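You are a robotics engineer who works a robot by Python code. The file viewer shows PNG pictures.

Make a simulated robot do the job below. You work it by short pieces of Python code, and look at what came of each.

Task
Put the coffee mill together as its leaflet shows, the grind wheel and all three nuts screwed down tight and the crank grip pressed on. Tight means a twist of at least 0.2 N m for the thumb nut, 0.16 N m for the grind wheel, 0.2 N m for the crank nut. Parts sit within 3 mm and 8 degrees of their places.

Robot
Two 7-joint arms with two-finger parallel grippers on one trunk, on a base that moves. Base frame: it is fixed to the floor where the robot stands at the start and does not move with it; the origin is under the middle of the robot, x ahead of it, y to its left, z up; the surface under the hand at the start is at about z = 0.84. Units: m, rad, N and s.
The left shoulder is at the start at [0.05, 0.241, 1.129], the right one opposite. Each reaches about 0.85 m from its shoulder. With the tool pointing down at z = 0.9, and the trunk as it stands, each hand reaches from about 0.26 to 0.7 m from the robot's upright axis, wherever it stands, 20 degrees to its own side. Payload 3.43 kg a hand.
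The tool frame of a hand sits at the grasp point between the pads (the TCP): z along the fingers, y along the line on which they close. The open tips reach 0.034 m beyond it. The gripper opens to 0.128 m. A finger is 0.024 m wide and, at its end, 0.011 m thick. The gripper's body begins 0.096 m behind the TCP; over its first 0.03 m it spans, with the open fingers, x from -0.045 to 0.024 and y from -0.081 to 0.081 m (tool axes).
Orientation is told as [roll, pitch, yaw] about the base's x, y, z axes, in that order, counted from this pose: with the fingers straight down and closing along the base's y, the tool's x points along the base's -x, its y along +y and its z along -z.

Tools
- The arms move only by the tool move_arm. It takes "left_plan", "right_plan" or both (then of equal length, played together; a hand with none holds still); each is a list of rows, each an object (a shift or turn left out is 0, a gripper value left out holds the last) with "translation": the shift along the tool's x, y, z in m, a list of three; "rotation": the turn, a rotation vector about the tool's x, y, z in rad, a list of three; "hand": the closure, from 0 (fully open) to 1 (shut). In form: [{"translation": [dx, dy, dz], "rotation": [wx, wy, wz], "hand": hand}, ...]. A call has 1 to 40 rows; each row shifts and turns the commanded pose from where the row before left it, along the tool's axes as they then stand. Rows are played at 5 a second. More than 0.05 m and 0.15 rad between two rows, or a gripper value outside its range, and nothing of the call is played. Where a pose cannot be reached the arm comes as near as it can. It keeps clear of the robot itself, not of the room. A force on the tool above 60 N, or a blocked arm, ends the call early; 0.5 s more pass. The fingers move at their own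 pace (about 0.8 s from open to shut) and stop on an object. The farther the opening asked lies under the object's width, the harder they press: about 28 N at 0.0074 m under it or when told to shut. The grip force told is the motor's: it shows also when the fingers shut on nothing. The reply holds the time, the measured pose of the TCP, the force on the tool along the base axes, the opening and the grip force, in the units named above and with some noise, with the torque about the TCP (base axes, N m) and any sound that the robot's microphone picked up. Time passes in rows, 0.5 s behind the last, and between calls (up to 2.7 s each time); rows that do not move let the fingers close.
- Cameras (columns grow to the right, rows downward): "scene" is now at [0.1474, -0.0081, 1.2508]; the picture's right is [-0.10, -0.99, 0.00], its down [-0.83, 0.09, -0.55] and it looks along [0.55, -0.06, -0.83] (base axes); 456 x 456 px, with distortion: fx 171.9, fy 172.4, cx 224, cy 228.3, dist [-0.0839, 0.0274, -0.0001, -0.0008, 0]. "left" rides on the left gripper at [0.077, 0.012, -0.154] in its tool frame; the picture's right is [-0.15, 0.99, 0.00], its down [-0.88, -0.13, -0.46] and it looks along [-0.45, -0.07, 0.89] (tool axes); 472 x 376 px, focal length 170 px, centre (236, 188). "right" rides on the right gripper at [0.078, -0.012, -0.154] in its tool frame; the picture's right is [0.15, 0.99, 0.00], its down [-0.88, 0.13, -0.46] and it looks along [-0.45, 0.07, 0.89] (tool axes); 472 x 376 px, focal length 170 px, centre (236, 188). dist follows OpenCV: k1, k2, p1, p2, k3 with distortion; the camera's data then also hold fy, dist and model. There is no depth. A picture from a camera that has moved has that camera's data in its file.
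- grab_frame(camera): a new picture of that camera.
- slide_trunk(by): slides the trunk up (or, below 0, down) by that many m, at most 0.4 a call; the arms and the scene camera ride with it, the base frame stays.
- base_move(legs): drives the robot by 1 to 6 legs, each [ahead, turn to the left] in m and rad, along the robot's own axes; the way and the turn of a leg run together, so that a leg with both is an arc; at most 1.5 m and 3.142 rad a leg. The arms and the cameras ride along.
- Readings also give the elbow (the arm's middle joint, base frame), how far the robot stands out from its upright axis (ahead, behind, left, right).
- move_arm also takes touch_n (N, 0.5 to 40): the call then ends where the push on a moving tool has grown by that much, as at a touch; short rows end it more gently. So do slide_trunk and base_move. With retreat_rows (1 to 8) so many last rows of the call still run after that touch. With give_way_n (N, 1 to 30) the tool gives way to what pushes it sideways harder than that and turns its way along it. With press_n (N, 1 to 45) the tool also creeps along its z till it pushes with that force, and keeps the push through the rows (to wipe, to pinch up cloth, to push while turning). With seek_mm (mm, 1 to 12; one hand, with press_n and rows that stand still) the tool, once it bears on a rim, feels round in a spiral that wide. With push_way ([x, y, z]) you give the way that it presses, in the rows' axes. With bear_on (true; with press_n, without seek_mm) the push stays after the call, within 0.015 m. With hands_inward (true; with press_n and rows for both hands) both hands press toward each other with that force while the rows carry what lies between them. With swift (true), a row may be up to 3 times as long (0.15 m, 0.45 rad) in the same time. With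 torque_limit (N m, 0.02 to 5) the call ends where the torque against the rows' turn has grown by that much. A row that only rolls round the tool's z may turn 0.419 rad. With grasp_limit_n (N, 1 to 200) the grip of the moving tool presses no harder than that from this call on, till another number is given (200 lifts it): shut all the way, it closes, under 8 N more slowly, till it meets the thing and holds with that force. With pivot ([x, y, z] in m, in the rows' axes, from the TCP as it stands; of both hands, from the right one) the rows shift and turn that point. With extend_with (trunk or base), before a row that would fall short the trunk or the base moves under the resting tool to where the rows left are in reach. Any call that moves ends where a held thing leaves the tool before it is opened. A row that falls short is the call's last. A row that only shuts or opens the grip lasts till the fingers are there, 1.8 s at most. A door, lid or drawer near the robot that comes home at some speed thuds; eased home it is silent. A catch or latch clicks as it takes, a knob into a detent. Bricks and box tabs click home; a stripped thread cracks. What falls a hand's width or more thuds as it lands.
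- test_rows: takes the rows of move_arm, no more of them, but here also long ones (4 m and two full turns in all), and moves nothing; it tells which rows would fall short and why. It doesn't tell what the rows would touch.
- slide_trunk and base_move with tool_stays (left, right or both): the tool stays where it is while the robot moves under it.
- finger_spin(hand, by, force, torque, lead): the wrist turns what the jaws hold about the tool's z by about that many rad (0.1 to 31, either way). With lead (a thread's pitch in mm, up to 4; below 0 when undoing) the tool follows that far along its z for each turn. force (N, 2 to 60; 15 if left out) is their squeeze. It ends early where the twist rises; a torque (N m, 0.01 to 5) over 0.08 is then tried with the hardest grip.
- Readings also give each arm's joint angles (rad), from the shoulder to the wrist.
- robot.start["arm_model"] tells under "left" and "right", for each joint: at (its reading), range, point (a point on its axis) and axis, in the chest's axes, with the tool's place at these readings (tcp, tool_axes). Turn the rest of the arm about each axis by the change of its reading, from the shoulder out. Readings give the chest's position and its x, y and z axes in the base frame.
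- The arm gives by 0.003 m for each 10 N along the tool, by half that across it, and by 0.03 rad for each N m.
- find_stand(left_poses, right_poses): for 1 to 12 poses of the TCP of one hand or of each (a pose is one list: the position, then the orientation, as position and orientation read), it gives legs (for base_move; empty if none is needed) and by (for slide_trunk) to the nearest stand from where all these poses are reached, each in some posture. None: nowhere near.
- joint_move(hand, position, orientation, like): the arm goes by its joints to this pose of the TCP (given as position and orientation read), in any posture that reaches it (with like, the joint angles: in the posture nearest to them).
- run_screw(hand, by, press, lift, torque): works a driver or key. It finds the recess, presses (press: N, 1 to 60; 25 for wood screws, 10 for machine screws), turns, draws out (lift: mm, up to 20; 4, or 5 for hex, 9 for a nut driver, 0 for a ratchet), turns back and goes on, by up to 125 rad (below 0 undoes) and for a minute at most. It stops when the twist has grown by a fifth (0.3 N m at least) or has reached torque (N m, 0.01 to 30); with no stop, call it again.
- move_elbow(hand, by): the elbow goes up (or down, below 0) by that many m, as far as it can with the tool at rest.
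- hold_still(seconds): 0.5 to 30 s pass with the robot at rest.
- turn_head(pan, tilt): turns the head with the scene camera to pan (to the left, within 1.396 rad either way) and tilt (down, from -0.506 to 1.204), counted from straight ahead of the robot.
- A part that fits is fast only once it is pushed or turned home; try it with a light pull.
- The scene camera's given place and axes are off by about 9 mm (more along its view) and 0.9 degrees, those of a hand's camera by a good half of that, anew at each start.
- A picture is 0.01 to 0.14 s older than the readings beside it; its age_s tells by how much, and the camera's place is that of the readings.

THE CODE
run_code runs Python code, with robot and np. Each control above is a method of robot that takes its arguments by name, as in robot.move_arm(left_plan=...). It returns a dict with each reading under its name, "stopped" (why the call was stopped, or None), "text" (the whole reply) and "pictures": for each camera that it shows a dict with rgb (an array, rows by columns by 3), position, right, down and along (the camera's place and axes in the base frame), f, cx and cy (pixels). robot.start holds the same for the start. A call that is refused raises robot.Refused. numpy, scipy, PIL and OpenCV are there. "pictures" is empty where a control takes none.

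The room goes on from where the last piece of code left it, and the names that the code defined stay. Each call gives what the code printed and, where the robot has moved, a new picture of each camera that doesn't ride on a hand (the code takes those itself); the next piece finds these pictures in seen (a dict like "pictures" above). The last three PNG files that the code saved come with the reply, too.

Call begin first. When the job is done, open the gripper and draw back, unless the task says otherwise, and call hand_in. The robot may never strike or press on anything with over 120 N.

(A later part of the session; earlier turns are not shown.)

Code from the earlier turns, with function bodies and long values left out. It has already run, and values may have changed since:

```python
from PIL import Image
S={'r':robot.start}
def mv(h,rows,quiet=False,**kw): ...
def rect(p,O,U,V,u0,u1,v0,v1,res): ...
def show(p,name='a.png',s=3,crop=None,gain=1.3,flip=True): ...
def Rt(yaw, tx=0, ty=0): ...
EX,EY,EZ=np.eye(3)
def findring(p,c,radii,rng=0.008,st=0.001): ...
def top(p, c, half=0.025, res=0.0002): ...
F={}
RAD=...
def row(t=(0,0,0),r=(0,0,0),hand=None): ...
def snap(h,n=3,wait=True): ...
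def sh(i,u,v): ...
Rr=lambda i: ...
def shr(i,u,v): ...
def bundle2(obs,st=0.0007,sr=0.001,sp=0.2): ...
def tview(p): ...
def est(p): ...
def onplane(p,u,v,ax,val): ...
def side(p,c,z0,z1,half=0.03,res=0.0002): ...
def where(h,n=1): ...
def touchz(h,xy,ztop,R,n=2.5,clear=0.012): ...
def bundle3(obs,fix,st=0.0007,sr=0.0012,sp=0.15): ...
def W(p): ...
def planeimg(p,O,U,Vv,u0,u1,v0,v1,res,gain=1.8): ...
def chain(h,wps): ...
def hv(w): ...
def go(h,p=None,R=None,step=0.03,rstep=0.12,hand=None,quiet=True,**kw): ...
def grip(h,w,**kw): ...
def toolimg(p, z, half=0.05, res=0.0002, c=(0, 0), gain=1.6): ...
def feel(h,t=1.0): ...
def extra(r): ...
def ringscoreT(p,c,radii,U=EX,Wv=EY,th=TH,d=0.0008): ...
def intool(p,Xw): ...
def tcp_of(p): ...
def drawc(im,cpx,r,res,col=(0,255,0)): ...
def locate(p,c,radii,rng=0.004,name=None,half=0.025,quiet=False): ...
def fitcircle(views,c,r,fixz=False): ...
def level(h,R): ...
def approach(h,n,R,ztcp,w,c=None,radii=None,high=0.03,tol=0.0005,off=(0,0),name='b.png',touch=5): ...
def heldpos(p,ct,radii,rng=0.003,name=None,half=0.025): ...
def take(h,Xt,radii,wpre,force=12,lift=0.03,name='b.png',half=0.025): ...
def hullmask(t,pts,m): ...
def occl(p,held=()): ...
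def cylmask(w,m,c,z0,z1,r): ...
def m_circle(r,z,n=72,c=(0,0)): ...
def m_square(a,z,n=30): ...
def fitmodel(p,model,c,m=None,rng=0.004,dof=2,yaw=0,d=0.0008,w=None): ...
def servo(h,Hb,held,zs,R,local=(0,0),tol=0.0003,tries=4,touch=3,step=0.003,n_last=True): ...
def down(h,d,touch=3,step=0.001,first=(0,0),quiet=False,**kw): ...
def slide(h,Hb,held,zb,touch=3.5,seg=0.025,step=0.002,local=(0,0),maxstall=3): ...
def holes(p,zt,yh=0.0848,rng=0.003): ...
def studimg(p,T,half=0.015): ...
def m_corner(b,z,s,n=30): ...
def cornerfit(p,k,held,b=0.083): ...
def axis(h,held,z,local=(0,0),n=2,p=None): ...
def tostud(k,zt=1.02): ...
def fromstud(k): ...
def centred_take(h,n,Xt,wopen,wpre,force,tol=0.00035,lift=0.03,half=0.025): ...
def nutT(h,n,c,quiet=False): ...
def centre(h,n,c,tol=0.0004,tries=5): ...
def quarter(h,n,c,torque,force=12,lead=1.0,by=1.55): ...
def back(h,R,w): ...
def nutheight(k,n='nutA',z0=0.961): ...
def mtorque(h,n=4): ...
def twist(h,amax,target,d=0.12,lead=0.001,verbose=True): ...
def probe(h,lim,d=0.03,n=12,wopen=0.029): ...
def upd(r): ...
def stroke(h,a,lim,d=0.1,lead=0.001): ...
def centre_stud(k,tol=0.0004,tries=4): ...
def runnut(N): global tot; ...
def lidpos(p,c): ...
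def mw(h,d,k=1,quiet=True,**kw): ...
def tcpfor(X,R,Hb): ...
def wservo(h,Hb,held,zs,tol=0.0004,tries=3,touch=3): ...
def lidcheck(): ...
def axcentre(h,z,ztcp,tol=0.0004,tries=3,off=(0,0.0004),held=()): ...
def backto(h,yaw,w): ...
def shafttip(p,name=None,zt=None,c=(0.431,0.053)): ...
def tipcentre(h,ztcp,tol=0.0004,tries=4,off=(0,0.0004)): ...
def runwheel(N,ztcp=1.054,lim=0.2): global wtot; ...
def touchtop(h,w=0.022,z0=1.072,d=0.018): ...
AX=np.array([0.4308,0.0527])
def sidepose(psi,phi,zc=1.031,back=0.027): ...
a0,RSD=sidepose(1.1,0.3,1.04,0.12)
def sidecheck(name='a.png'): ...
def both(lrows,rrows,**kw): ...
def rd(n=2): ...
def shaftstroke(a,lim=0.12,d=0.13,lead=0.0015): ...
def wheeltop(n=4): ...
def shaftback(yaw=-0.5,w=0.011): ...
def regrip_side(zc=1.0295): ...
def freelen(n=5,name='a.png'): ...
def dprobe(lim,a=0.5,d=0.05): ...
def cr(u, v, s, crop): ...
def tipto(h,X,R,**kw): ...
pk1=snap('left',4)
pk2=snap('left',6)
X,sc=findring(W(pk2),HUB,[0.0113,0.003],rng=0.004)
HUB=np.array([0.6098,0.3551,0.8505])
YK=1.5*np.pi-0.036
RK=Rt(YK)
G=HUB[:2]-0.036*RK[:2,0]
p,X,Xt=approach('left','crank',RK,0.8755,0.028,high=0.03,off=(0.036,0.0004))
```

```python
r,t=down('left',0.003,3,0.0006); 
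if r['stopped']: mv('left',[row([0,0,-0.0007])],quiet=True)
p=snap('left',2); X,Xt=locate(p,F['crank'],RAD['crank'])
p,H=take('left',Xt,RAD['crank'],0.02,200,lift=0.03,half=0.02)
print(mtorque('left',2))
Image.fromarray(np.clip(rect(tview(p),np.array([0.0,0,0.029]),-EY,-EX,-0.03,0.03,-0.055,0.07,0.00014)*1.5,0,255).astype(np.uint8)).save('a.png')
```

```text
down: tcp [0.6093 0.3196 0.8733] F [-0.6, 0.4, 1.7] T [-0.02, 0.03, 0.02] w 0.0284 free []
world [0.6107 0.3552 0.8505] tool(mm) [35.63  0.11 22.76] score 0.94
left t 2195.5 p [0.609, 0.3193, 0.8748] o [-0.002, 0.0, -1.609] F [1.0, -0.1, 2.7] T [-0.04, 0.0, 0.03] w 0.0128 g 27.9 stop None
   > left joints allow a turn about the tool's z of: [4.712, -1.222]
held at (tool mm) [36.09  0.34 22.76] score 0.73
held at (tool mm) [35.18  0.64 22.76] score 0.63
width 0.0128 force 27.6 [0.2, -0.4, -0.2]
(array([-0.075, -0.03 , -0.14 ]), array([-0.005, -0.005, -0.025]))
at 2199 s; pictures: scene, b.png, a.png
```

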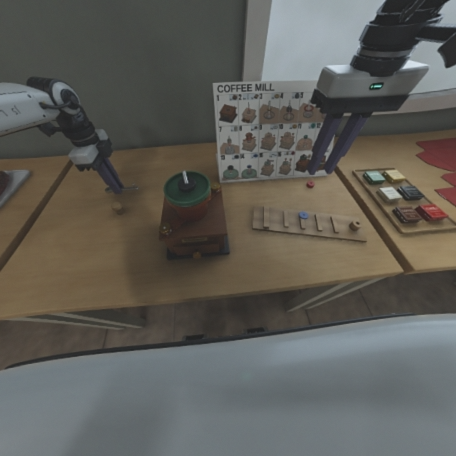

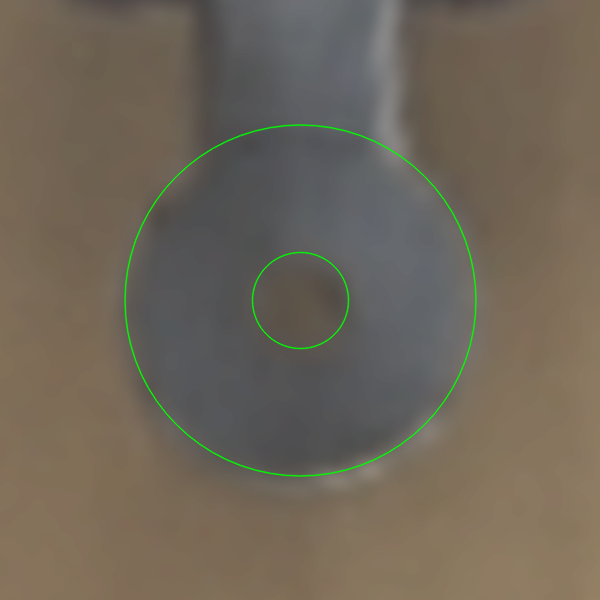

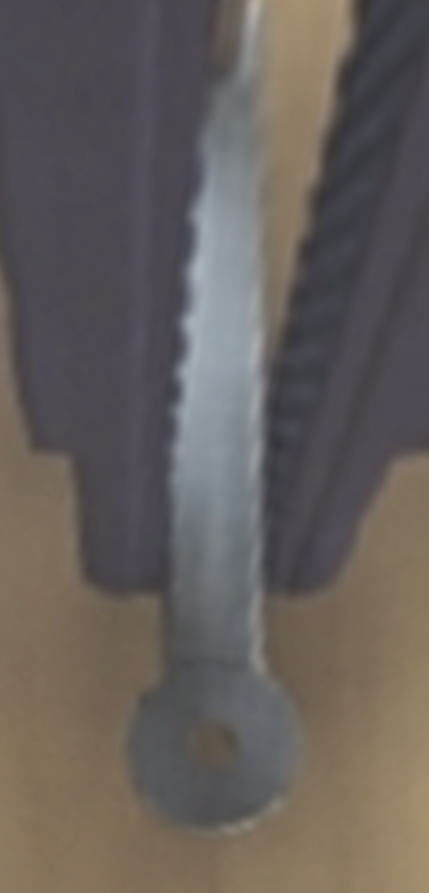

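```python
Hb=np.array([0.0357,0.0004,0.034]); held=[(Hb[0],Hb[1],0.023,0.034,0.0125),(0.018,0,0.027,0.034,0.009),(0,0,0.027,0.034,0.009),(-0.02,0,0.027,0.034,0.009),(-0.04,0,0.027,0.034,0.009),(-0.059,0,0.008,0.034,0.009)]
RK=Rt(1.1)
go('left',[0.56,0.30,1.0],Rt(YK-0.8),step=0.02); go('left',[0.52,0.26,1.08],Rt(2.6),step=0.02); go('left',[0.48,0.18,1.125],RK,step=0.02)
go('left',tcpfor([AX[0],AX[1],1.085],RK,Hb),RK,step=0.015)
p=snap('left',3); H=heldpos(p,[0.0357,0.0004,0.0235],RAD['crank'],name='b.png',half=0.02)
p,ok=servo('left',Hb,held,[1.070,1.063],RK)
show(p,'a.png',5,crop=(166,100,306,260))
Image.fromarray(np.clip(rect(tview(p),np.array([0.0357,0.0004,0.0235]),-EY,-EX,-0.02,0.02,-0.02,0.02,0.00007)*1.4,0,255).astype(np.uint8)).save('c.png')
```

```text
held at (tool mm) [36.16  0.43 23.5 ] score 1.28
  z 1.0863 err [ 0.38 -1.95 16.33] box [431.6  52.1] -0.0053 sc 4.6 55
  z 1.0699 err [0.74 0.5  6.86] box [430.6  52.6] -0.0025 sc 4.8 54
  z 1.0626 err [-0.03 -0.38 -0.38] box [430.2  53.6] -0.0018 sc 5.0 55
  z 1.0627 err [-0.04 -0.41 -0.28] box [430.2  53.5] -0.0004 sc 4.9 55
  z 1.0631 err [-0.35  0.22  0.07] box [431.1  52.1] -0.0024 sc 4.9 54
  z 1.0631 err [-0.29  0.25  0.07] box [431.   52.1] -0.0024 sc 4.9 54
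at 2216 s; pictures: scene, b.png, a.png, c.png
```

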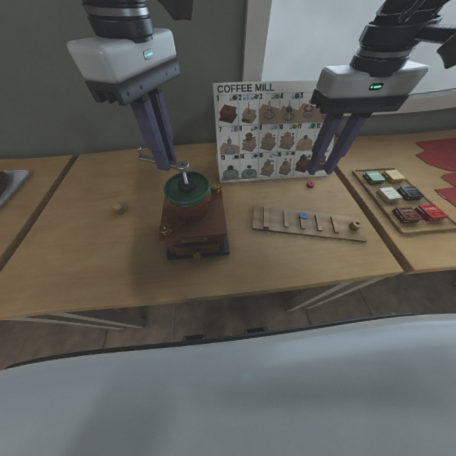

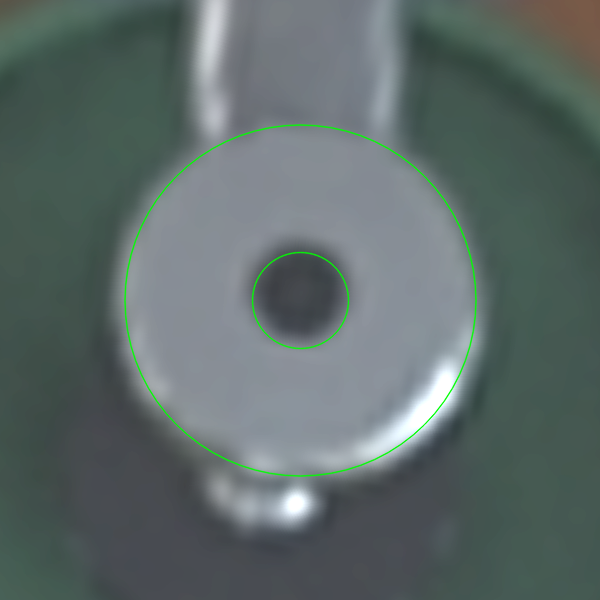

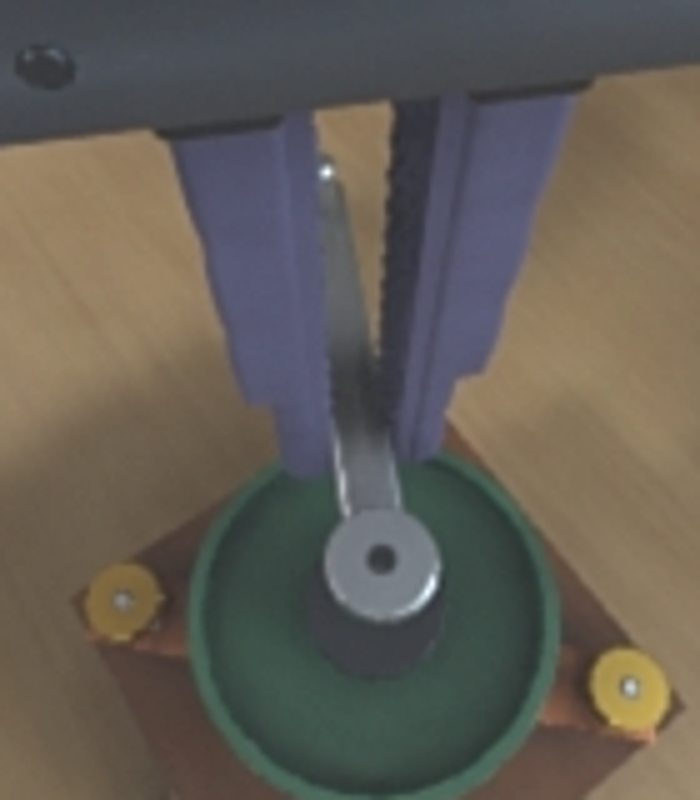

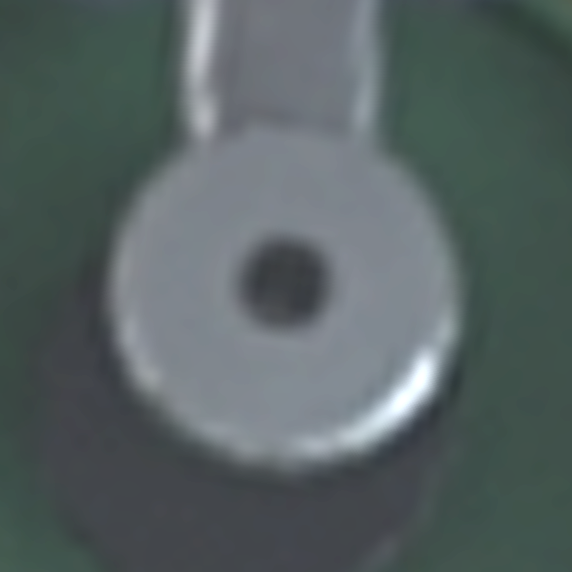

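```python
p,ok=slide('left',Hb,held,1.0335,seg=0.012,step=0.001)
show(p,'a.png',5,crop=(166,100,306,260))
```

```text
z 1.0631 err [-0.28  0.26] box [431.   52.1] F [-0.6, -0.2, -1.5]
  z 1.0506 err [-0.02 -0.22] box [431.  54.] F [-1.1, -0.6, -0.7]
  z 1.0389 err [0.22 0.45] box [430.8  53.1] F [0.4, -0.3, -0.2]
  z 1.0332 err [0.96 0.14] box [431.1  52.4] F [-1.3, 0.3, -0.2]
at 2225 s; pictures: scene, a.png
```

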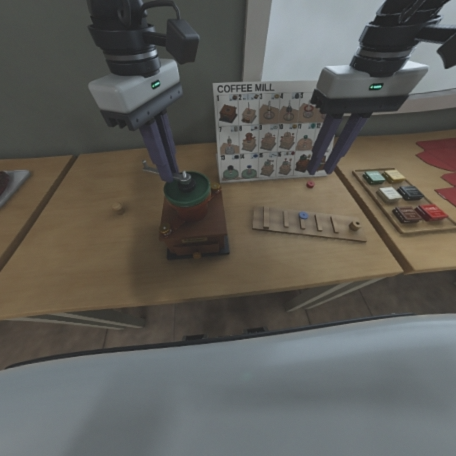

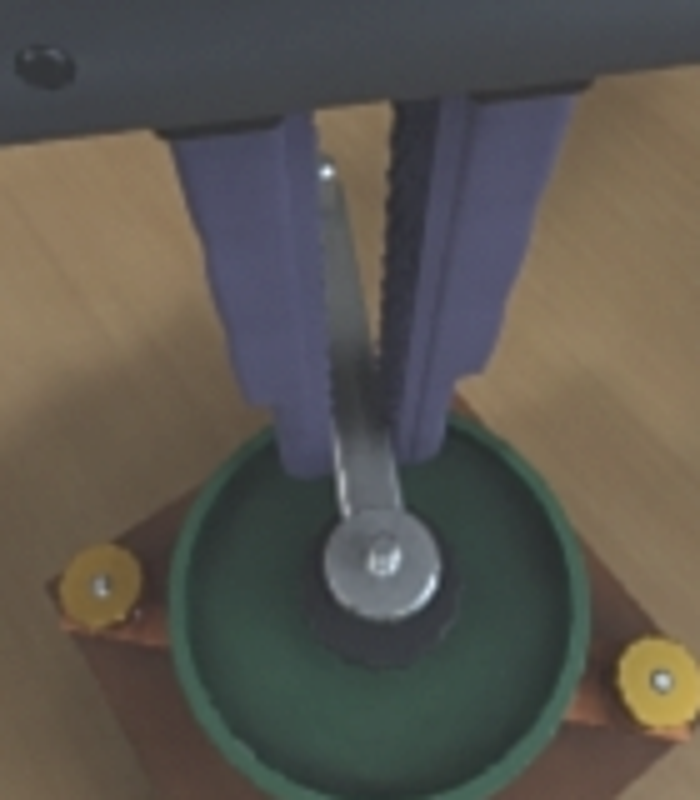

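```python
def side_in(zc=1.0295,w=0.05):
    go('right',[0.42,-0.15,1.07],Rt(0.9,0,-0.6),hand=hv(w))
    a,_=sidepose(1.1,0.3,1.040,0.10); go('right',a,RSD,step=0.02)
    a,_=sidepose(1.1,0.3,1.040,0.065); go('right',a,RSD,step=0.01,touch_n=4)
    a,_=sidepose(1.1,0.3,1.036,0.023); r=go('right',a,RSD,step=0.006,touch_n=4)
    if r['stopped']: return
    grip('right',0.045,quiet=True)
    a,_=sidepose(1.1,0.3,zc,0.023); r=go('right',a,RSD,step=0.002,touch_n=3)
side_in()
p,T=sidecheck('a.png')
q=snap('left',2); show(q,'b.png',4,crop=(146,60,326,260))
```

```text
wheel dia 37.5 world [ 430.9   52.6 1026. ] tool [ 3.7 -0.5 24.7]
at 2236 s; pictures: scene, a.png, b.png
```

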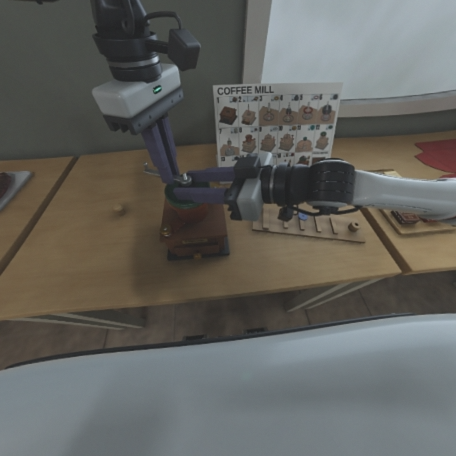

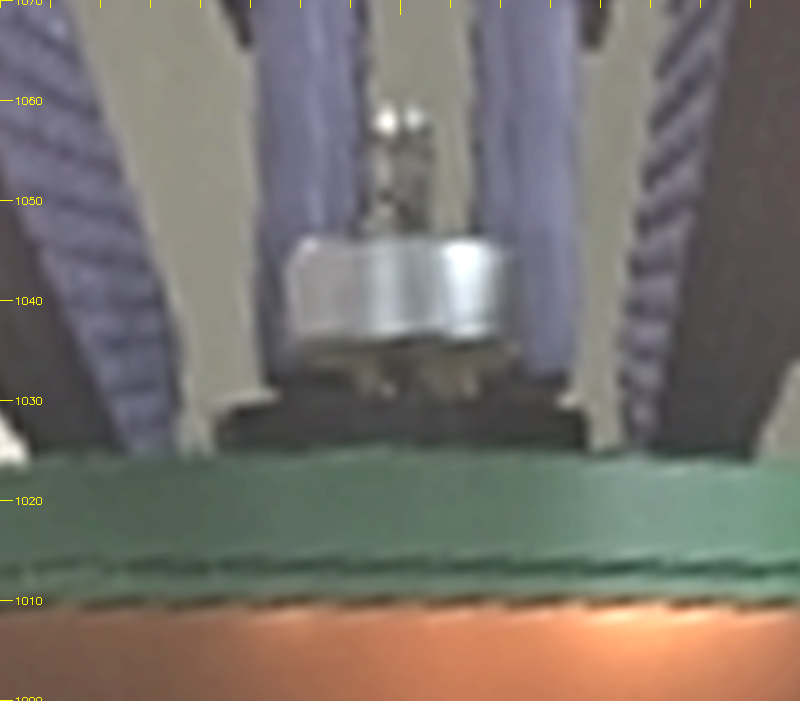

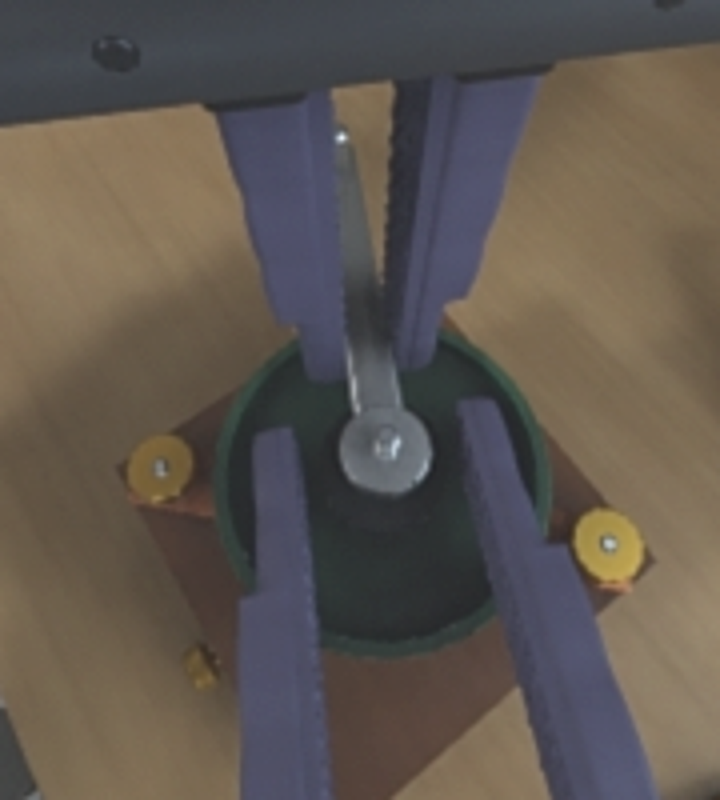

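```python
grip('right',0.040,quiet=True); r=grip('right',0.0,grasp_limit_n=200)
def axT(n=3):
    """twist about the shaft on each hand (base z), and forces"""
    m=rd(n); tl=np.array(S['r']['left_position']); tr=np.array(S['r']['right_position'])
    Tl=m[5]+np.cross(np.r_[tl[:2]-AX,0],m[:3])[2]; Tr=m[11]+np.cross(np.r_[tr[:2]-AX,0],m[6:9])[2]
    print('   twist L %.3f R %.3f'%(Tl,Tr),'FL',np.round(m[:3],1),'FR',np.round(m[6:9],1),'w',S['r']['left_width'],S['r']['right_width'],'yaw',S['r']['left_orientation'][2]); return Tl,Tr
axT()
PV=[float(x) for x in Hb]
for i in range(3):
    r=mv('left',[row(r=[0,0,-0.04])]*2,quiet=True,pivot=PV,torque_limit=0.15); print(r['right_torque'],r['left_torque']); Tl,Tr=axT(2)
    if r['stopped'] or abs(Tr)>0.12: break
```

```text
right t 2236.8 p [0.4212, 0.0324, 1.0366] o [-0.009, -1.272, 1.112] F [0.9, 0.3, -0.5] T [0.01, -0.02, 0.01] w 0.0345 g 27.6 stop None
   > right joints allow a turn about the tool's z of: [5.585, -1.222]
   twist L 0.017 R 0.001 FL [-0.6  0.3 -0.4] FR [ 0.9 -0.4  0.1] w 0.0128 0.0345 yaw 1.102
[-0.02, -0.01, 0.0] [-0.02, 0.05, -0.01]
   twist L -0.000 R -0.005 FL [-0.8  0.3 -0.5] FR [ 0.4 -0.6  0.1] w 0.0128 0.0345 yaw 1.177
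[0.01, -0.03, -0.05] [-0.04, 0.06, 0.01]
   twist L 0.007 R 0.005 FL [-1.2  0.3 -0. ] FR [ 1.1 -0.2  0.2] w 0.0128 0.0344 yaw 1.259
[0.01, -0.04, -0.02] [-0.03, 0.01, -0.02]
   twist L 0.011 R 0.001 FL [-0.6  0.6 -0.4] FR [ 0.8 -0.9  0. ] w 0.0128 0.0344 yaw 1.338
at 2244 s; pictures: scene
```

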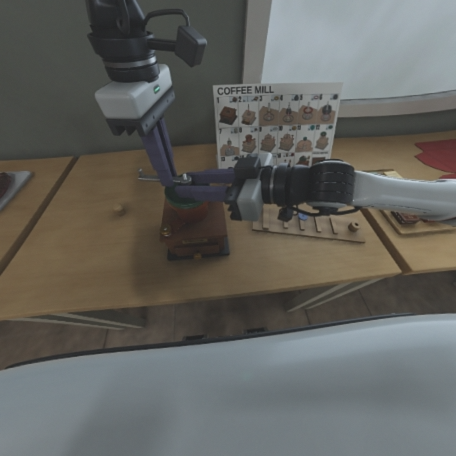

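```python
r=mv('left',[row(r=[0,0,0.06])]*6,quiet=True,pivot=PV,touch_n=4)
r,t=down('left',0.008,3.5,0.0006); t,Ra=where('left'); print('hub bottom',t+Ra@Hb)
p,T=sidecheck('a.png'); axT(2)
for i in range(3):
    r=mv('left',[row(r=[0,0,-0.05])]*2,quiet=True,pivot=PV,torque_limit=0.15); print(r['right_torque'],r['left_torque']); Tl,Tr=axT(2)
    if r['stopped'] or abs(Tr)>0.12: break
```

```text
down: tcp [0.4515 0.0821 1.0617] F [-0.9, -0.6, 0.9] T [-0.04, 0.02, -0.04] w 0.0128 STOP []
hub bottom [0.4311 0.0528 1.0277]
wheel dia 36.3 world [ 430.8   52.7 1026. ] tool [ 3.7  0.2 24.8]
   twist L 0.022 R -0.008 FL [-0.   0.2  0.6] FR [ 0.1 -0.  -0. ] w 0.0128 0.0344 yaw 0.979
[-0.06, 0.0, -0.02] [-0.05, -0.01, 0.03]
   twist L 0.013 R -0.027 FL [ 0.4 -0.2  2.2] FR [-0.3  0.1  0.1] w 0.0128 0.0344 yaw 1.077
[0.05, 0.03, -0.02] [-0.03, 0.03, -0.04]
   twist L 0.003 R -0.000 FL [-0.2  0.1  0.3] FR [0.5 0.1 0.2] w 0.0128 0.0344 yaw 1.177
[-0.02, 0.04, 0.0] [-0.02, 0.01, -0.02]
   twist L -0.003 R 0.007 FL [-0.2 -0.1  0.1] FR [ 0.  -0.1 -0. ] w 0.0128 0.0344 yaw 1.274
at 2255 s; pictures: scene, a.png
```

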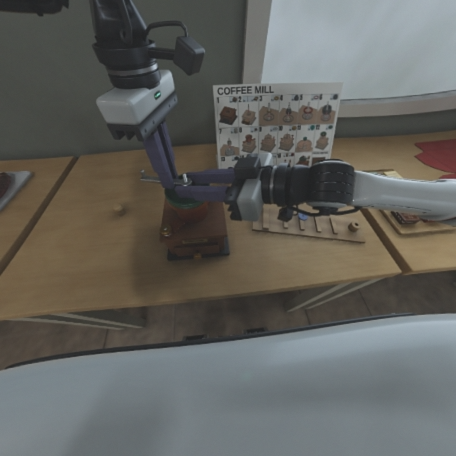

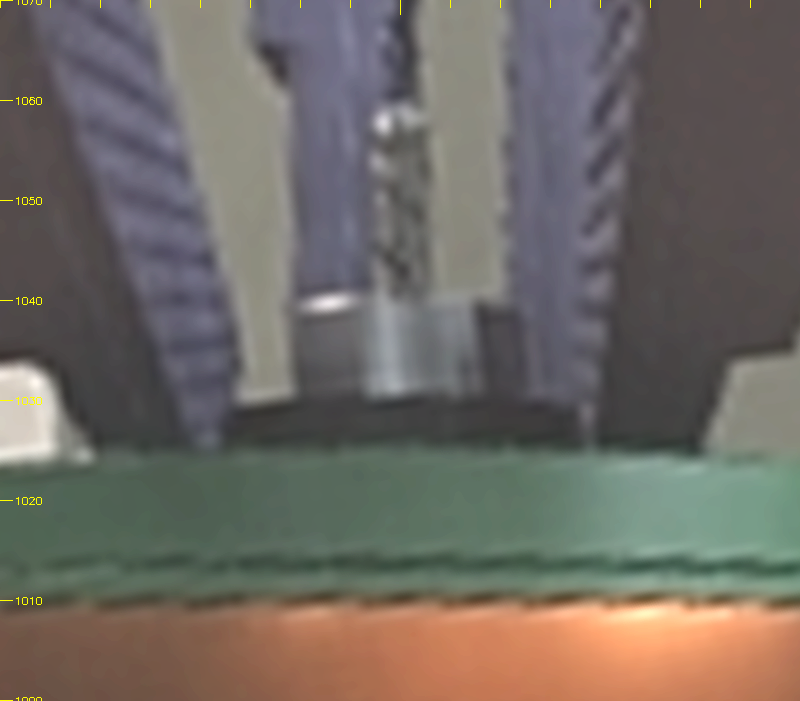

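```python
r=mv('left',[row(r=[0,0,0.06])]*5,quiet=True,pivot=PV,touch_n=4)
r=mv('left',[row([0,0,-0.0013])]*10,quiet=True,touch_n=5)
t,Ra=where('left'); print('hub bottom',t+Ra@Hb,S['r']['left_orientation'])
HC=np.array([0.0357,0.0004,0.029]); PC=[float(x) for x in HC]
def load(n=2):
    m=rd(n); t,Ra=where('left'); hub=t+Ra@HC; M=m[3:6]+np.cross(t-hub,m[:3]); tr=np.array(S['r']['right_position']); Tr=m[11]+np.cross(np.r_[tr[:2]-AX,0],m[6:9])[2]
    print('   pitch %.3f'%S['r']['left_orientation'][1],'yaw %.3f'%S['r']['left_orientation'][2],'hub',np.round(hub*1000,1),'F',np.round(m[:3],1),'M(tool)',np.round(Ra.T@M,2),'| R twist %.3f'%Tr,'F',np.round(m[6:9],1),'w',S['r']['left_width'],S['r']['right_width']); return m,M,Tr
load()
for i in range(6):
    r=mv('left',[row(r=[0,0.0125,0])]*2,quiet=True,pivot=PC); m,M,Tr=load()
    if np.linalg.norm(M[:2])>0.3 or np.linalg.norm(m[:3])>8: break
p,T=sidecheck('a.png'); q=snap('left',2); show(q,'b.png',4,crop=(146,60,326,260))
```

```text
hub bottom [0.4307 0.0525 1.0409] [0.003, -0.002, 0.978]
   pitch -0.002 yaw 0.978 hub [ 430.7   52.4 1045.8] F [-0.2  0.3 -0.3] M(tool) [-0.01  0.02 -0.01] | R twist -0.013 F [ 0.1 -0.5  0.3] w 0.0128 0.0344
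   pitch 0.024 yaw 0.978 hub [ 431.2   53.5 1046.1] F [-0.2 -0.  -0.2] M(tool) [-0.    0.01 -0.01] | R twist 0.004 F [ 0.1 -0.3 -0. ] w 0.0128 0.0344
   pitch 0.050 yaw 0.979 hub [ 431.2   53.5 1046.9] F [ 0.  -0.1 -0. ] M(tool) [-0.02  0.02  0.02] | R twist 0.006 F [ 0.3 -0.4  0.1] w 0.0128 0.0344
   pitch 0.068 yaw 0.977 hub [ 430.3   52.7 1046.5] F [0.  0.3 0.1] M(tool) [-0.    0.01  0.01] | R twist -0.024 F [ 0.1 -0.3  0.2] w 0.0128 0.0344
   pitch 0.095 yaw 0.978 hub [ 431.2   52.6 1045.7] F [-0.5 -0.1 -0.8] M(tool) [-0.01  0.01  0.01] | R twist -0.003 F [ 0.6 -0.1  0.2] w 0.0128 0.0344
   pitch 0.119 yaw 0.977 hub [ 430.8   53.4 1045.7] F [-0.4  1.9 -0.9] M(tool) [ 0.01 -0.01 -0.  ] | R twist 0.021 F [ 0.5 -1.7 -0.1] w 0.0128 0.0344
   pitch 0.142 yaw 0.976 hub [ 430.6   52.7 1044.2] F [-0.4  2.5 -0.6] M(tool) [ 0.02 -0.   -0.02] | R twist -0.012 F [ 0.5 -2.2 -0.2] w 0.0128 0.0344
wheel dia 36.6 world [ 431.3   52.5 1026. ] tool [ 3.6  0.2 25.8]
at 2271 s; pictures: scene, a.png, b.png
```

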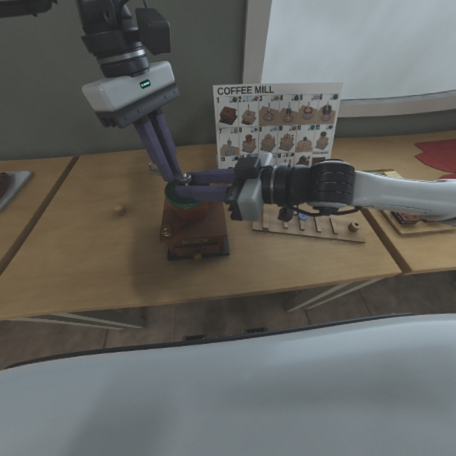

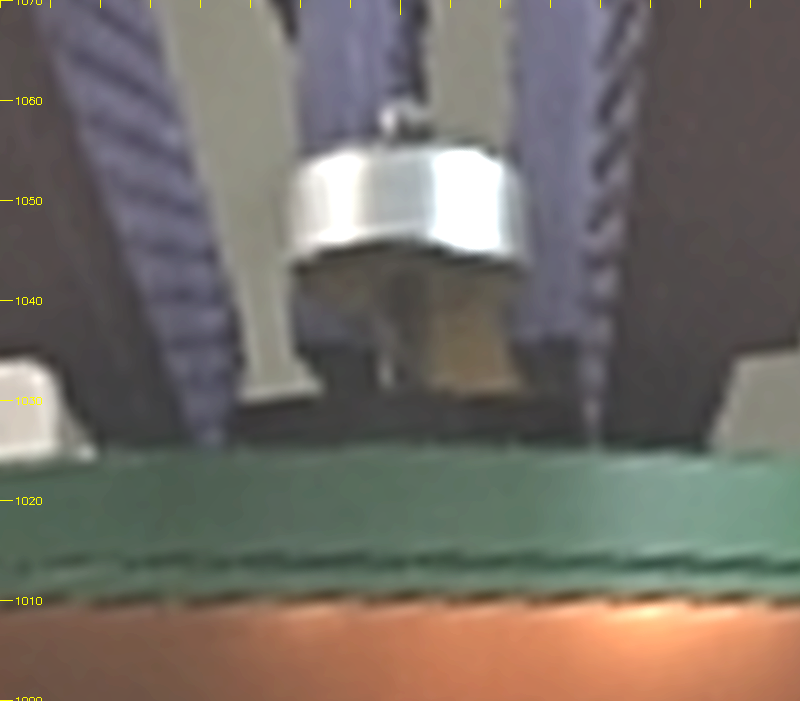

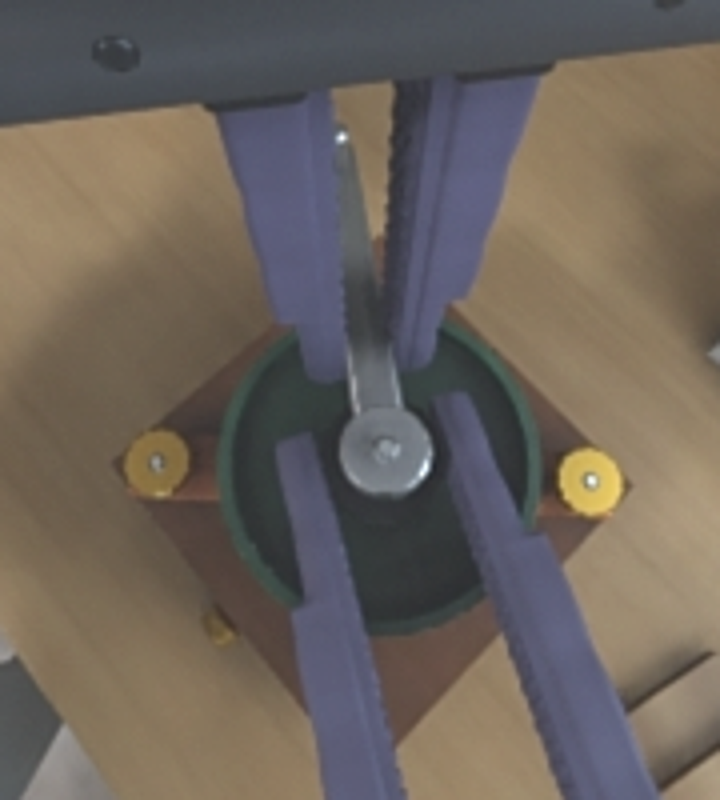

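```python
for i in range(7):
    r=mv('left',[row(r=[0,0.0125,0])]*2,quiet=True,pivot=PC); m,M,Tr=load()
    if np.linalg.norm(M[:2])>0.2 or np.linalg.norm(m[:3])>8: break
p,T=sidecheck('a.png'); q=snap('left',2); show(q,'b.png',4,crop=(146,60,326,260))
H=heldpos(q,[0.0357,0.0004,0.0235],RAD['crank'])
```

```text
pitch 0.167 yaw 0.975 hub [ 430.    53.2 1045.5] F [-1.6  1.4 -0.4] M(tool) [ 0.02 -0.09 -0.  ] | R twist -0.000 F [ 1.5 -1.1  0.1] w 0.0128 0.0344
   pitch 0.192 yaw 0.975 hub [ 430.1   53.2 1046. ] F [-0.7  2.2  0.2] M(tool) [-0.01 -0.2   0.05] | R twist 0.013 F [ 1.4 -1.7  0.4] w 0.0128 0.0344
wheel dia 36.0 world [ 430.7   52.7 1026. ] tool [ 3.7  0.6 25.6]
held at (tool mm) [36.73  0.32 23.5 ] score 1.20
at 2276 s; pictures: scene, a.png, b.png
```

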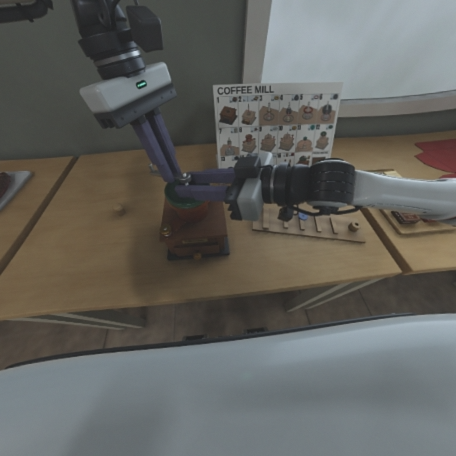

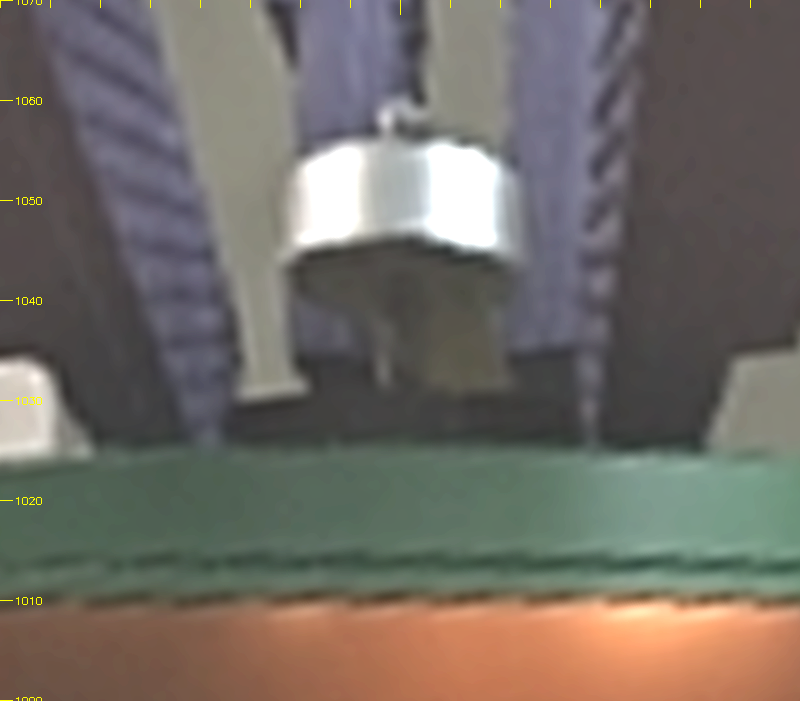

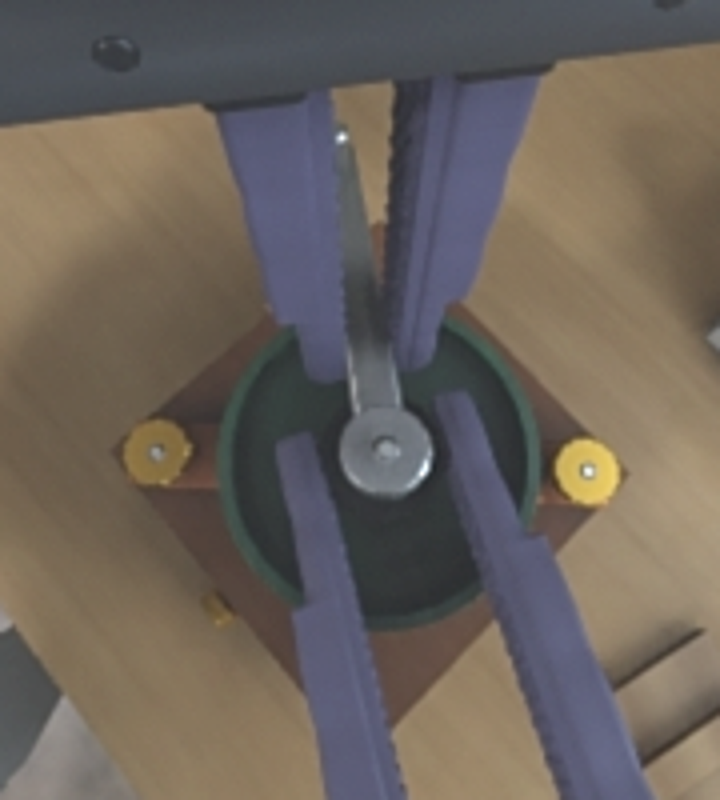

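```python
def swing(a,n,piv,**kw):
    _,Ra=where('left'); v=Ra.T@np.array([0,0,a/n])
    return mv('left',[row(r=v)]*n,quiet=True,pivot=piv,**kw)
for i in range(6):
    r=mv('left',[row([0,0,0.0002],[0,0.0125,0])]*2,quiet=True,pivot=PC); m,M,Tr=load()
    if np.linalg.norm(M[:2])>0.5 or np.linalg.norm(m[:3])>11: break
for i in range(3):
    r=swing(0.08,2,PC); print(r['right_torque'],r['right_contact_force']); m,M,Tr=load(3)
p,T=sidecheck('a.png'); q=snap('left',2); show(q,'b.png',4,crop=(146,60,326,260))
H=heldpos(q,[0.0357,0.0004,0.0235],RAD['crank'])
```

```text
pitch 0.215 yaw 0.975 hub [ 432.1   52.8 1044.8] F [-1.1  2.2  0. ] M(tool) [ 0.03 -0.29 -0.01] | R twist -0.018 F [ 1.7 -1.   0.8] w 0.0128 0.0344
   pitch 0.241 yaw 0.974 hub [ 430.7   53.4 1045. ] F [-0.7  2.3  2.3] M(tool) [ 0.   -0.36  0.02] | R twist 0.021 F [ 2.  -1.   0.6] w 0.0128 0.0344
   pitch 0.268 yaw 0.976 hub [ 430.1   54.  1046.1] F [-0.3  3.3  4.8] M(tool) [ 0.01 -0.48  0.05] | R twist 0.001 F [ 2.2 -1.   0.2] w 0.0128 0.0344
   pitch 0.294 yaw 0.980 hub [ 431.5   53.6 1046.1] F [0.5 2.6 4.8] M(tool) [ 0.03 -0.43  0.07] | R twist 0.046 F [ 1.9 -1.1  0.2] w 0.0128 0.0344
   pitch 0.313 yaw 0.979 hub [ 430.8   53.5 1046.6] F [0.7 4.6 6.5] M(tool) [ 0.01 -0.51  0.03] | R twist 0.002 F [ 1.7 -2.  -0.1] w 0.0128 0.0344
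[-0.08, 0.01, -0.04] [0.5, -1.6, -1.2]
   pitch 0.316 yaw 1.057 hub [ 430.8   53.8 1045.3] F [0.1 4.  4.5] M(tool) [ 0.03 -0.46  0.01] | R twist -0.006 F [ 1.6 -1.7 -0.1] w 0.0128 0.0344
[-0.05, 0.03, -0.07] [1.8, -1.5, -0.3]
   pitch 0.311 yaw 1.138 hub [ 430.6   53.9 1044.5] F [-0.2  5.1  4.9] M(tool) [-0.   -0.43 -0.03] | R twist -0.009 F [ 1.5 -2.3 -0.1] w 0.0128 0.0344
[-0.03, -0.02, -0.02] [1.0, -1.0, 0.0]
   pitch 0.310 yaw 1.220 hub [ 431.    53.3 1044.9] F [-0.2  4.9  1.4] M(tool) [-0.01 -0.34  0.03] | R twist 0.008 F [ 0.9 -2.6 -0.1] w 0.0128 0.0344
wheel dia 36.3 world [ 430.5   52.8 1026. ] tool [ 4.1  0.4 25.6]
held at (tool mm) [37.12  0.44 23.5 ] score 1.26
at 2292 s; pictures: scene, a.png, b.png
```

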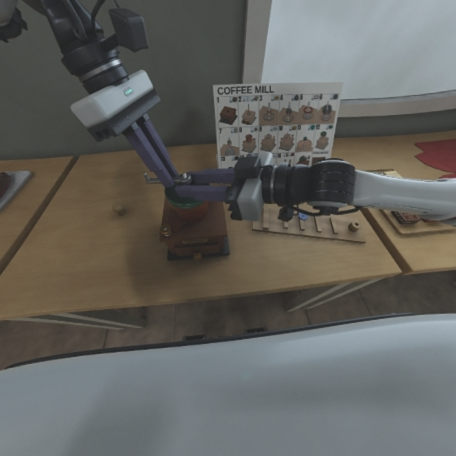

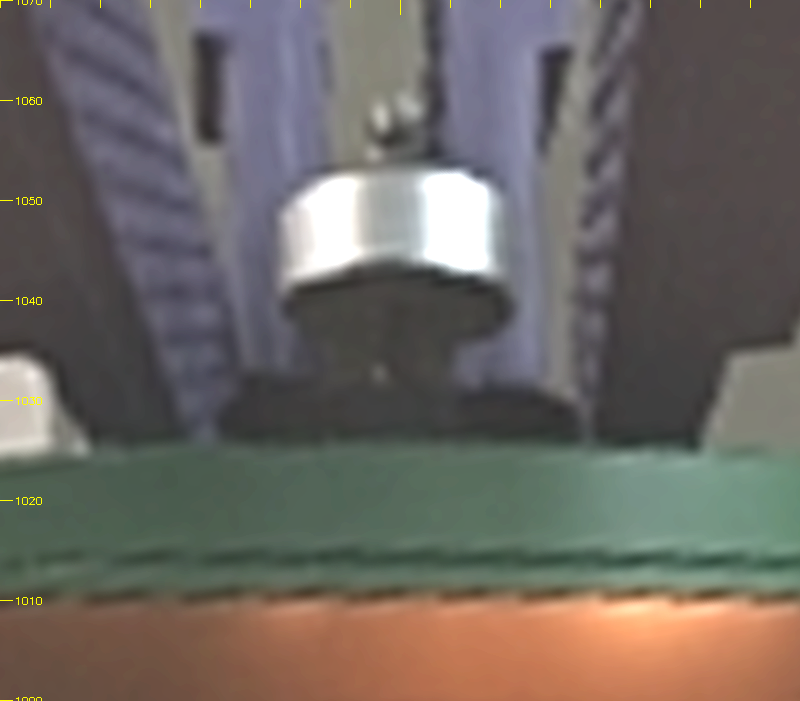

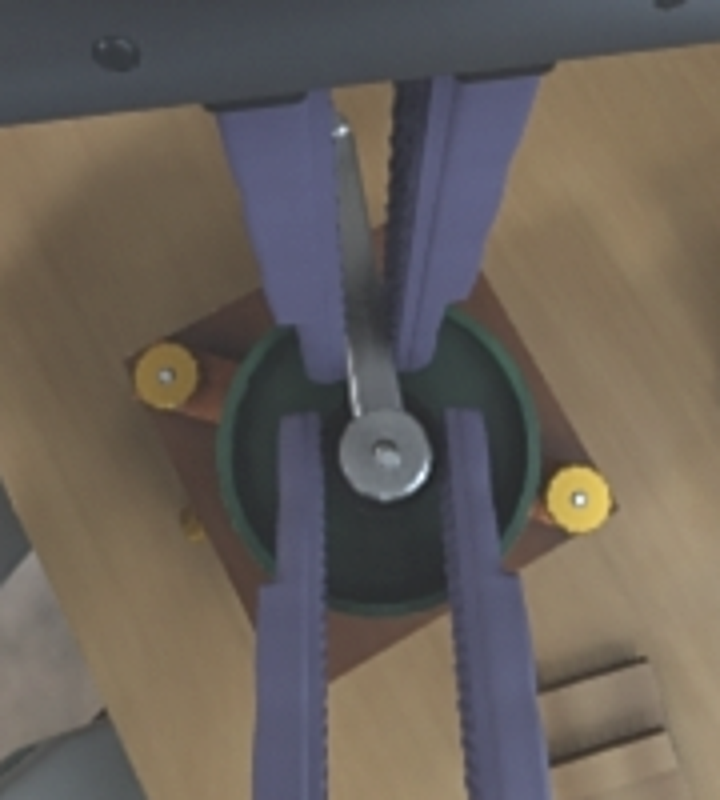

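```python
for i in range(4):
    r=mv('left',[row([0,0,-0.0001],[0,-0.013,0])]*4,quiet=True,pivot=PC); m,M,Tr=load(1)
grip('right',0.046,quiet=True)
p,T=sidecheck('a.png')
mw('right',[0,0,0.008],3,touch_n=4)
a,_=sidepose(1.1,0.3,1.042,0.10); go('right',a,RSD,step=0.012)
go('right',[0.41,-0.15,1.07],Rt(0.9,0,-0.6),step=0.02,hand=hv(0.03))
for psi in (0.785,0.9,1.0):
    d=-np.array([np.cos(psi),np.sin(psi),0]); R=Rt(psi,0,-0.6); tip=np.r_[AX,1.035]+d*0.088
    print(psi,robot.test_rows(right_plan=chain('right',[(tip-0.034*R[:,2]+[0,0,0.03],R),(tip-0.034*R[:,2]-[0,0,0.02],R)]))['text'][:150])
```

```text
   pitch 0.273 yaw 1.220 hub [ 430.9   52.8 1044.3] F [0.  3.5 1.6] M(tool) [-0.04 -0.13 -0.03] | R twist -0.014 F [ 0.3 -2.8 -0.3] w 0.0128 0.0344
   pitch 0.218 yaw 1.218 hub [ 430.5   53.1 1044.4] F [-1.   2.2 -0.7] M(tool) [-0.02 -0.    0.02] | R twist -0.039 F [ 0.6 -2.8 -0.2] w 0.0128 0.0344
   pitch 0.168 yaw 1.215 hub [ 430.8   53.5 1044.2] F [0.  1.2 0. ] M(tool) [ 0.01 -0.01  0.01] | R twist 0.024 F [-0.  -1.4  0.1] w 0.0128 0.0344
   pitch 0.115 yaw 1.222 hub [ 430.1   52.7 1044.7] F [-0.3  1.  -0.8] M(tool) [-0.03  0.03 -0.02] | R twist 0.027 F [ 0.2 -1.2 -0.1] w 0.0128 0.0344
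wheel dia 37.6 world [ 431.    52.6 1026. ] tool [ 3.7 -0.4 25. ]
0.785 every row is in reach
0.9 every row is in reach
1.0 every row is in reach
at 2304 s; pictures: scene, a.png
```

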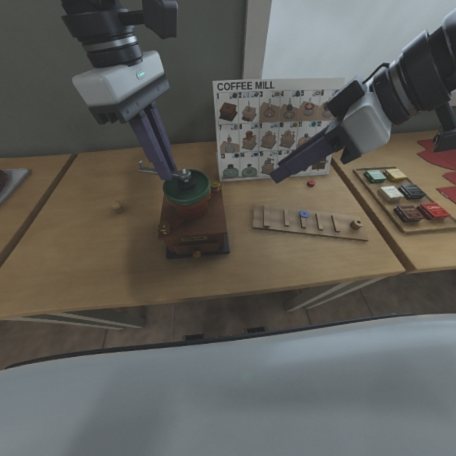

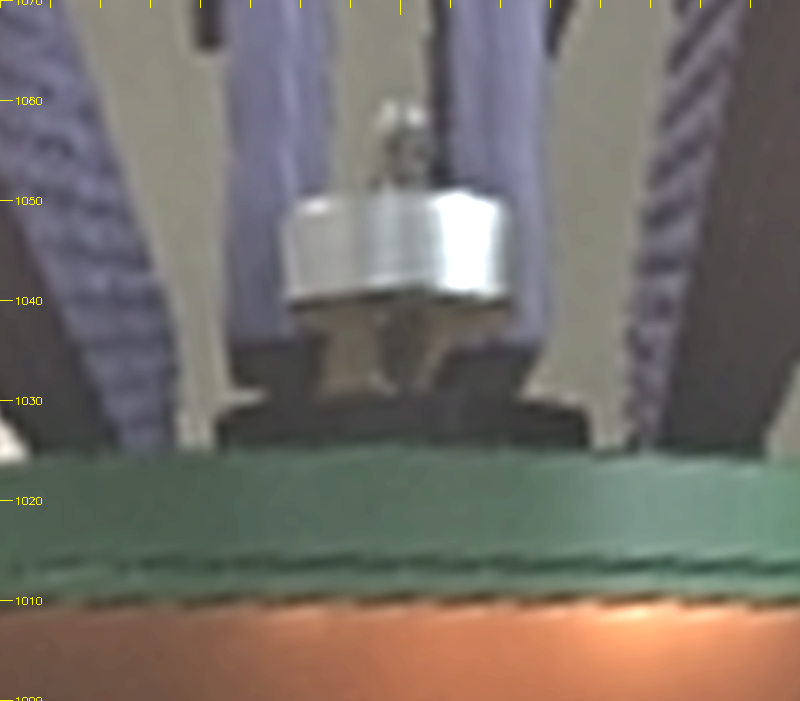

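```python
HC=np.array([0.0365,0.0004,0.031]); PC=[float(x) for x in HC]
mv('left',[row(r=[0,-0.015,0])]*3,quiet=True,pivot=PC)
mw('left',[0,0,0.005],5,touch_n=4)
t,Ra=where('left'); print('hub',t+Ra@HC)
PSI=0.85
for i in range(4):
    y=S['r']['left_orientation'][2]; a=min(0.75,(PSI+np.pi-y)%(2*np.pi))
    r=swing(a,8,PC,touch_n=6); t,Ra=where('left'); hub=t+Ra@HC; m=rd(1); print(S['r']['left_orientation'],hub,np.round(m[:3],1))
    if r['stopped']: break
    e=np.r_[AX,1.048]-hub
    if np.linalg.norm(e)>0.0012: mw('left',e*0.7,1)
p=snap('right',3); show(p,'a.png',5,crop=(166,90,326,250))
```

```text
hub [0.4308 0.052  1.0479]
[0.004, 0.075, 1.971] [0.4306 0.0507 1.049 ] [ 0.5 -0.1 -0.6]
[0.002, 0.075, 2.715] [0.4302 0.0534 1.0482] [ 0.  -0.2 -0.7]
[0.0, 0.074, -2.815] [0.4321 0.0533 1.0486] [ 0.  -0.2 -0.1]
[0.003, 0.068, -2.294] [0.4309 0.0536 1.0477] [ 0.   0.3 -0.6]
at 2318 s; pictures: scene, a.png
```

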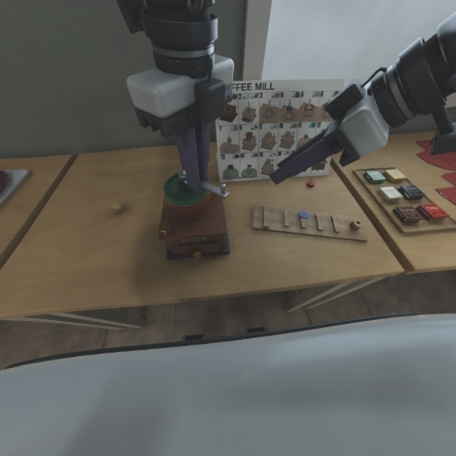

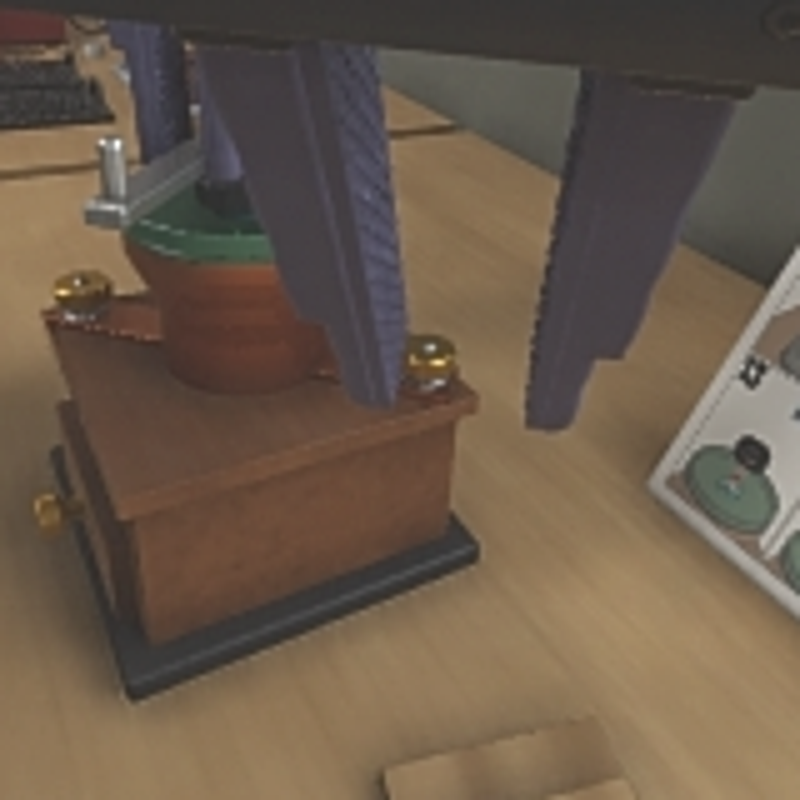

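```python
mv('left',[row(r=[0,0.02,0])]*7,quiet=True,pivot=PC); m,M,Tr=load(1)
for i in range(5):
    r=mv('left',[row(r=[0,0.01,0])]*2,quiet=True,pivot=PC); m,M,Tr=load(2)
    if np.linalg.norm(M[:2])>0.06: break
pa=snap('right',3)
grip('left',0.018,quiet=True); robot.hold_still(seconds=1.5)
pb=snap('right',3); upd(robot.hold_still(seconds=3)); pc=snap('right',3)
Image.fromarray(np.hstack([np.array(Image.fromarray(q['rgb'][::-1,::-1][126:186,146:216]).resize((420,360),Image.BICUBIC)) for q in (pa,pb,pc)])).save('a.png')
q=snap('left',2); show(q,'b.png',4,crop=(146,60,326,260))
```

```text
pitch 0.207 yaw -2.286 hub [ 429.6   52.1 1048.3] F [ 0.1  0.5 -0.5] M(tool) [0.   0.04 0.02] | R twist -0.009 F [ 0.  -0.1  0.4] w 0.0128 0.0305
   pitch 0.225 yaw -2.283 hub [ 429.5   52.4 1047.3] F [-0.1  0.3 -0.8] M(tool) [-0.03  0.02 -0.  ] | R twist 0.028 F [ 0.1 -0.1 -0.5] w 0.0128 0.0305
   pitch 0.245 yaw -2.284 hub [ 429.1   51.9 1046.7] F [ 0.5  0.2 -0. ] M(tool) [ 0.03  0.02 -0.02] | R twist 0.020 F [-0.  -0.3  0. ] w 0.0128 0.0305
   pitch 0.271 yaw -2.284 hub [ 429.3   52.  1047.1] F [ 0.2 -0.6 -1.4] M(tool) [ 0.   -0.05 -0.02] | R twist -0.010 F [0.  0.3 0. ] w 0.0128 0.0305
   pitch 0.287 yaw -2.287 hub [ 429.8   52.8 1047.3] F [-0.8 -0.5 -0.4] M(tool) [ 0.01 -0.13 -0.01] | R twist -0.008 F [ 0.  -0.2  0. ] w 0.0128 0.0305
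at 2335 s; pictures: scene, a.png, b.png
```

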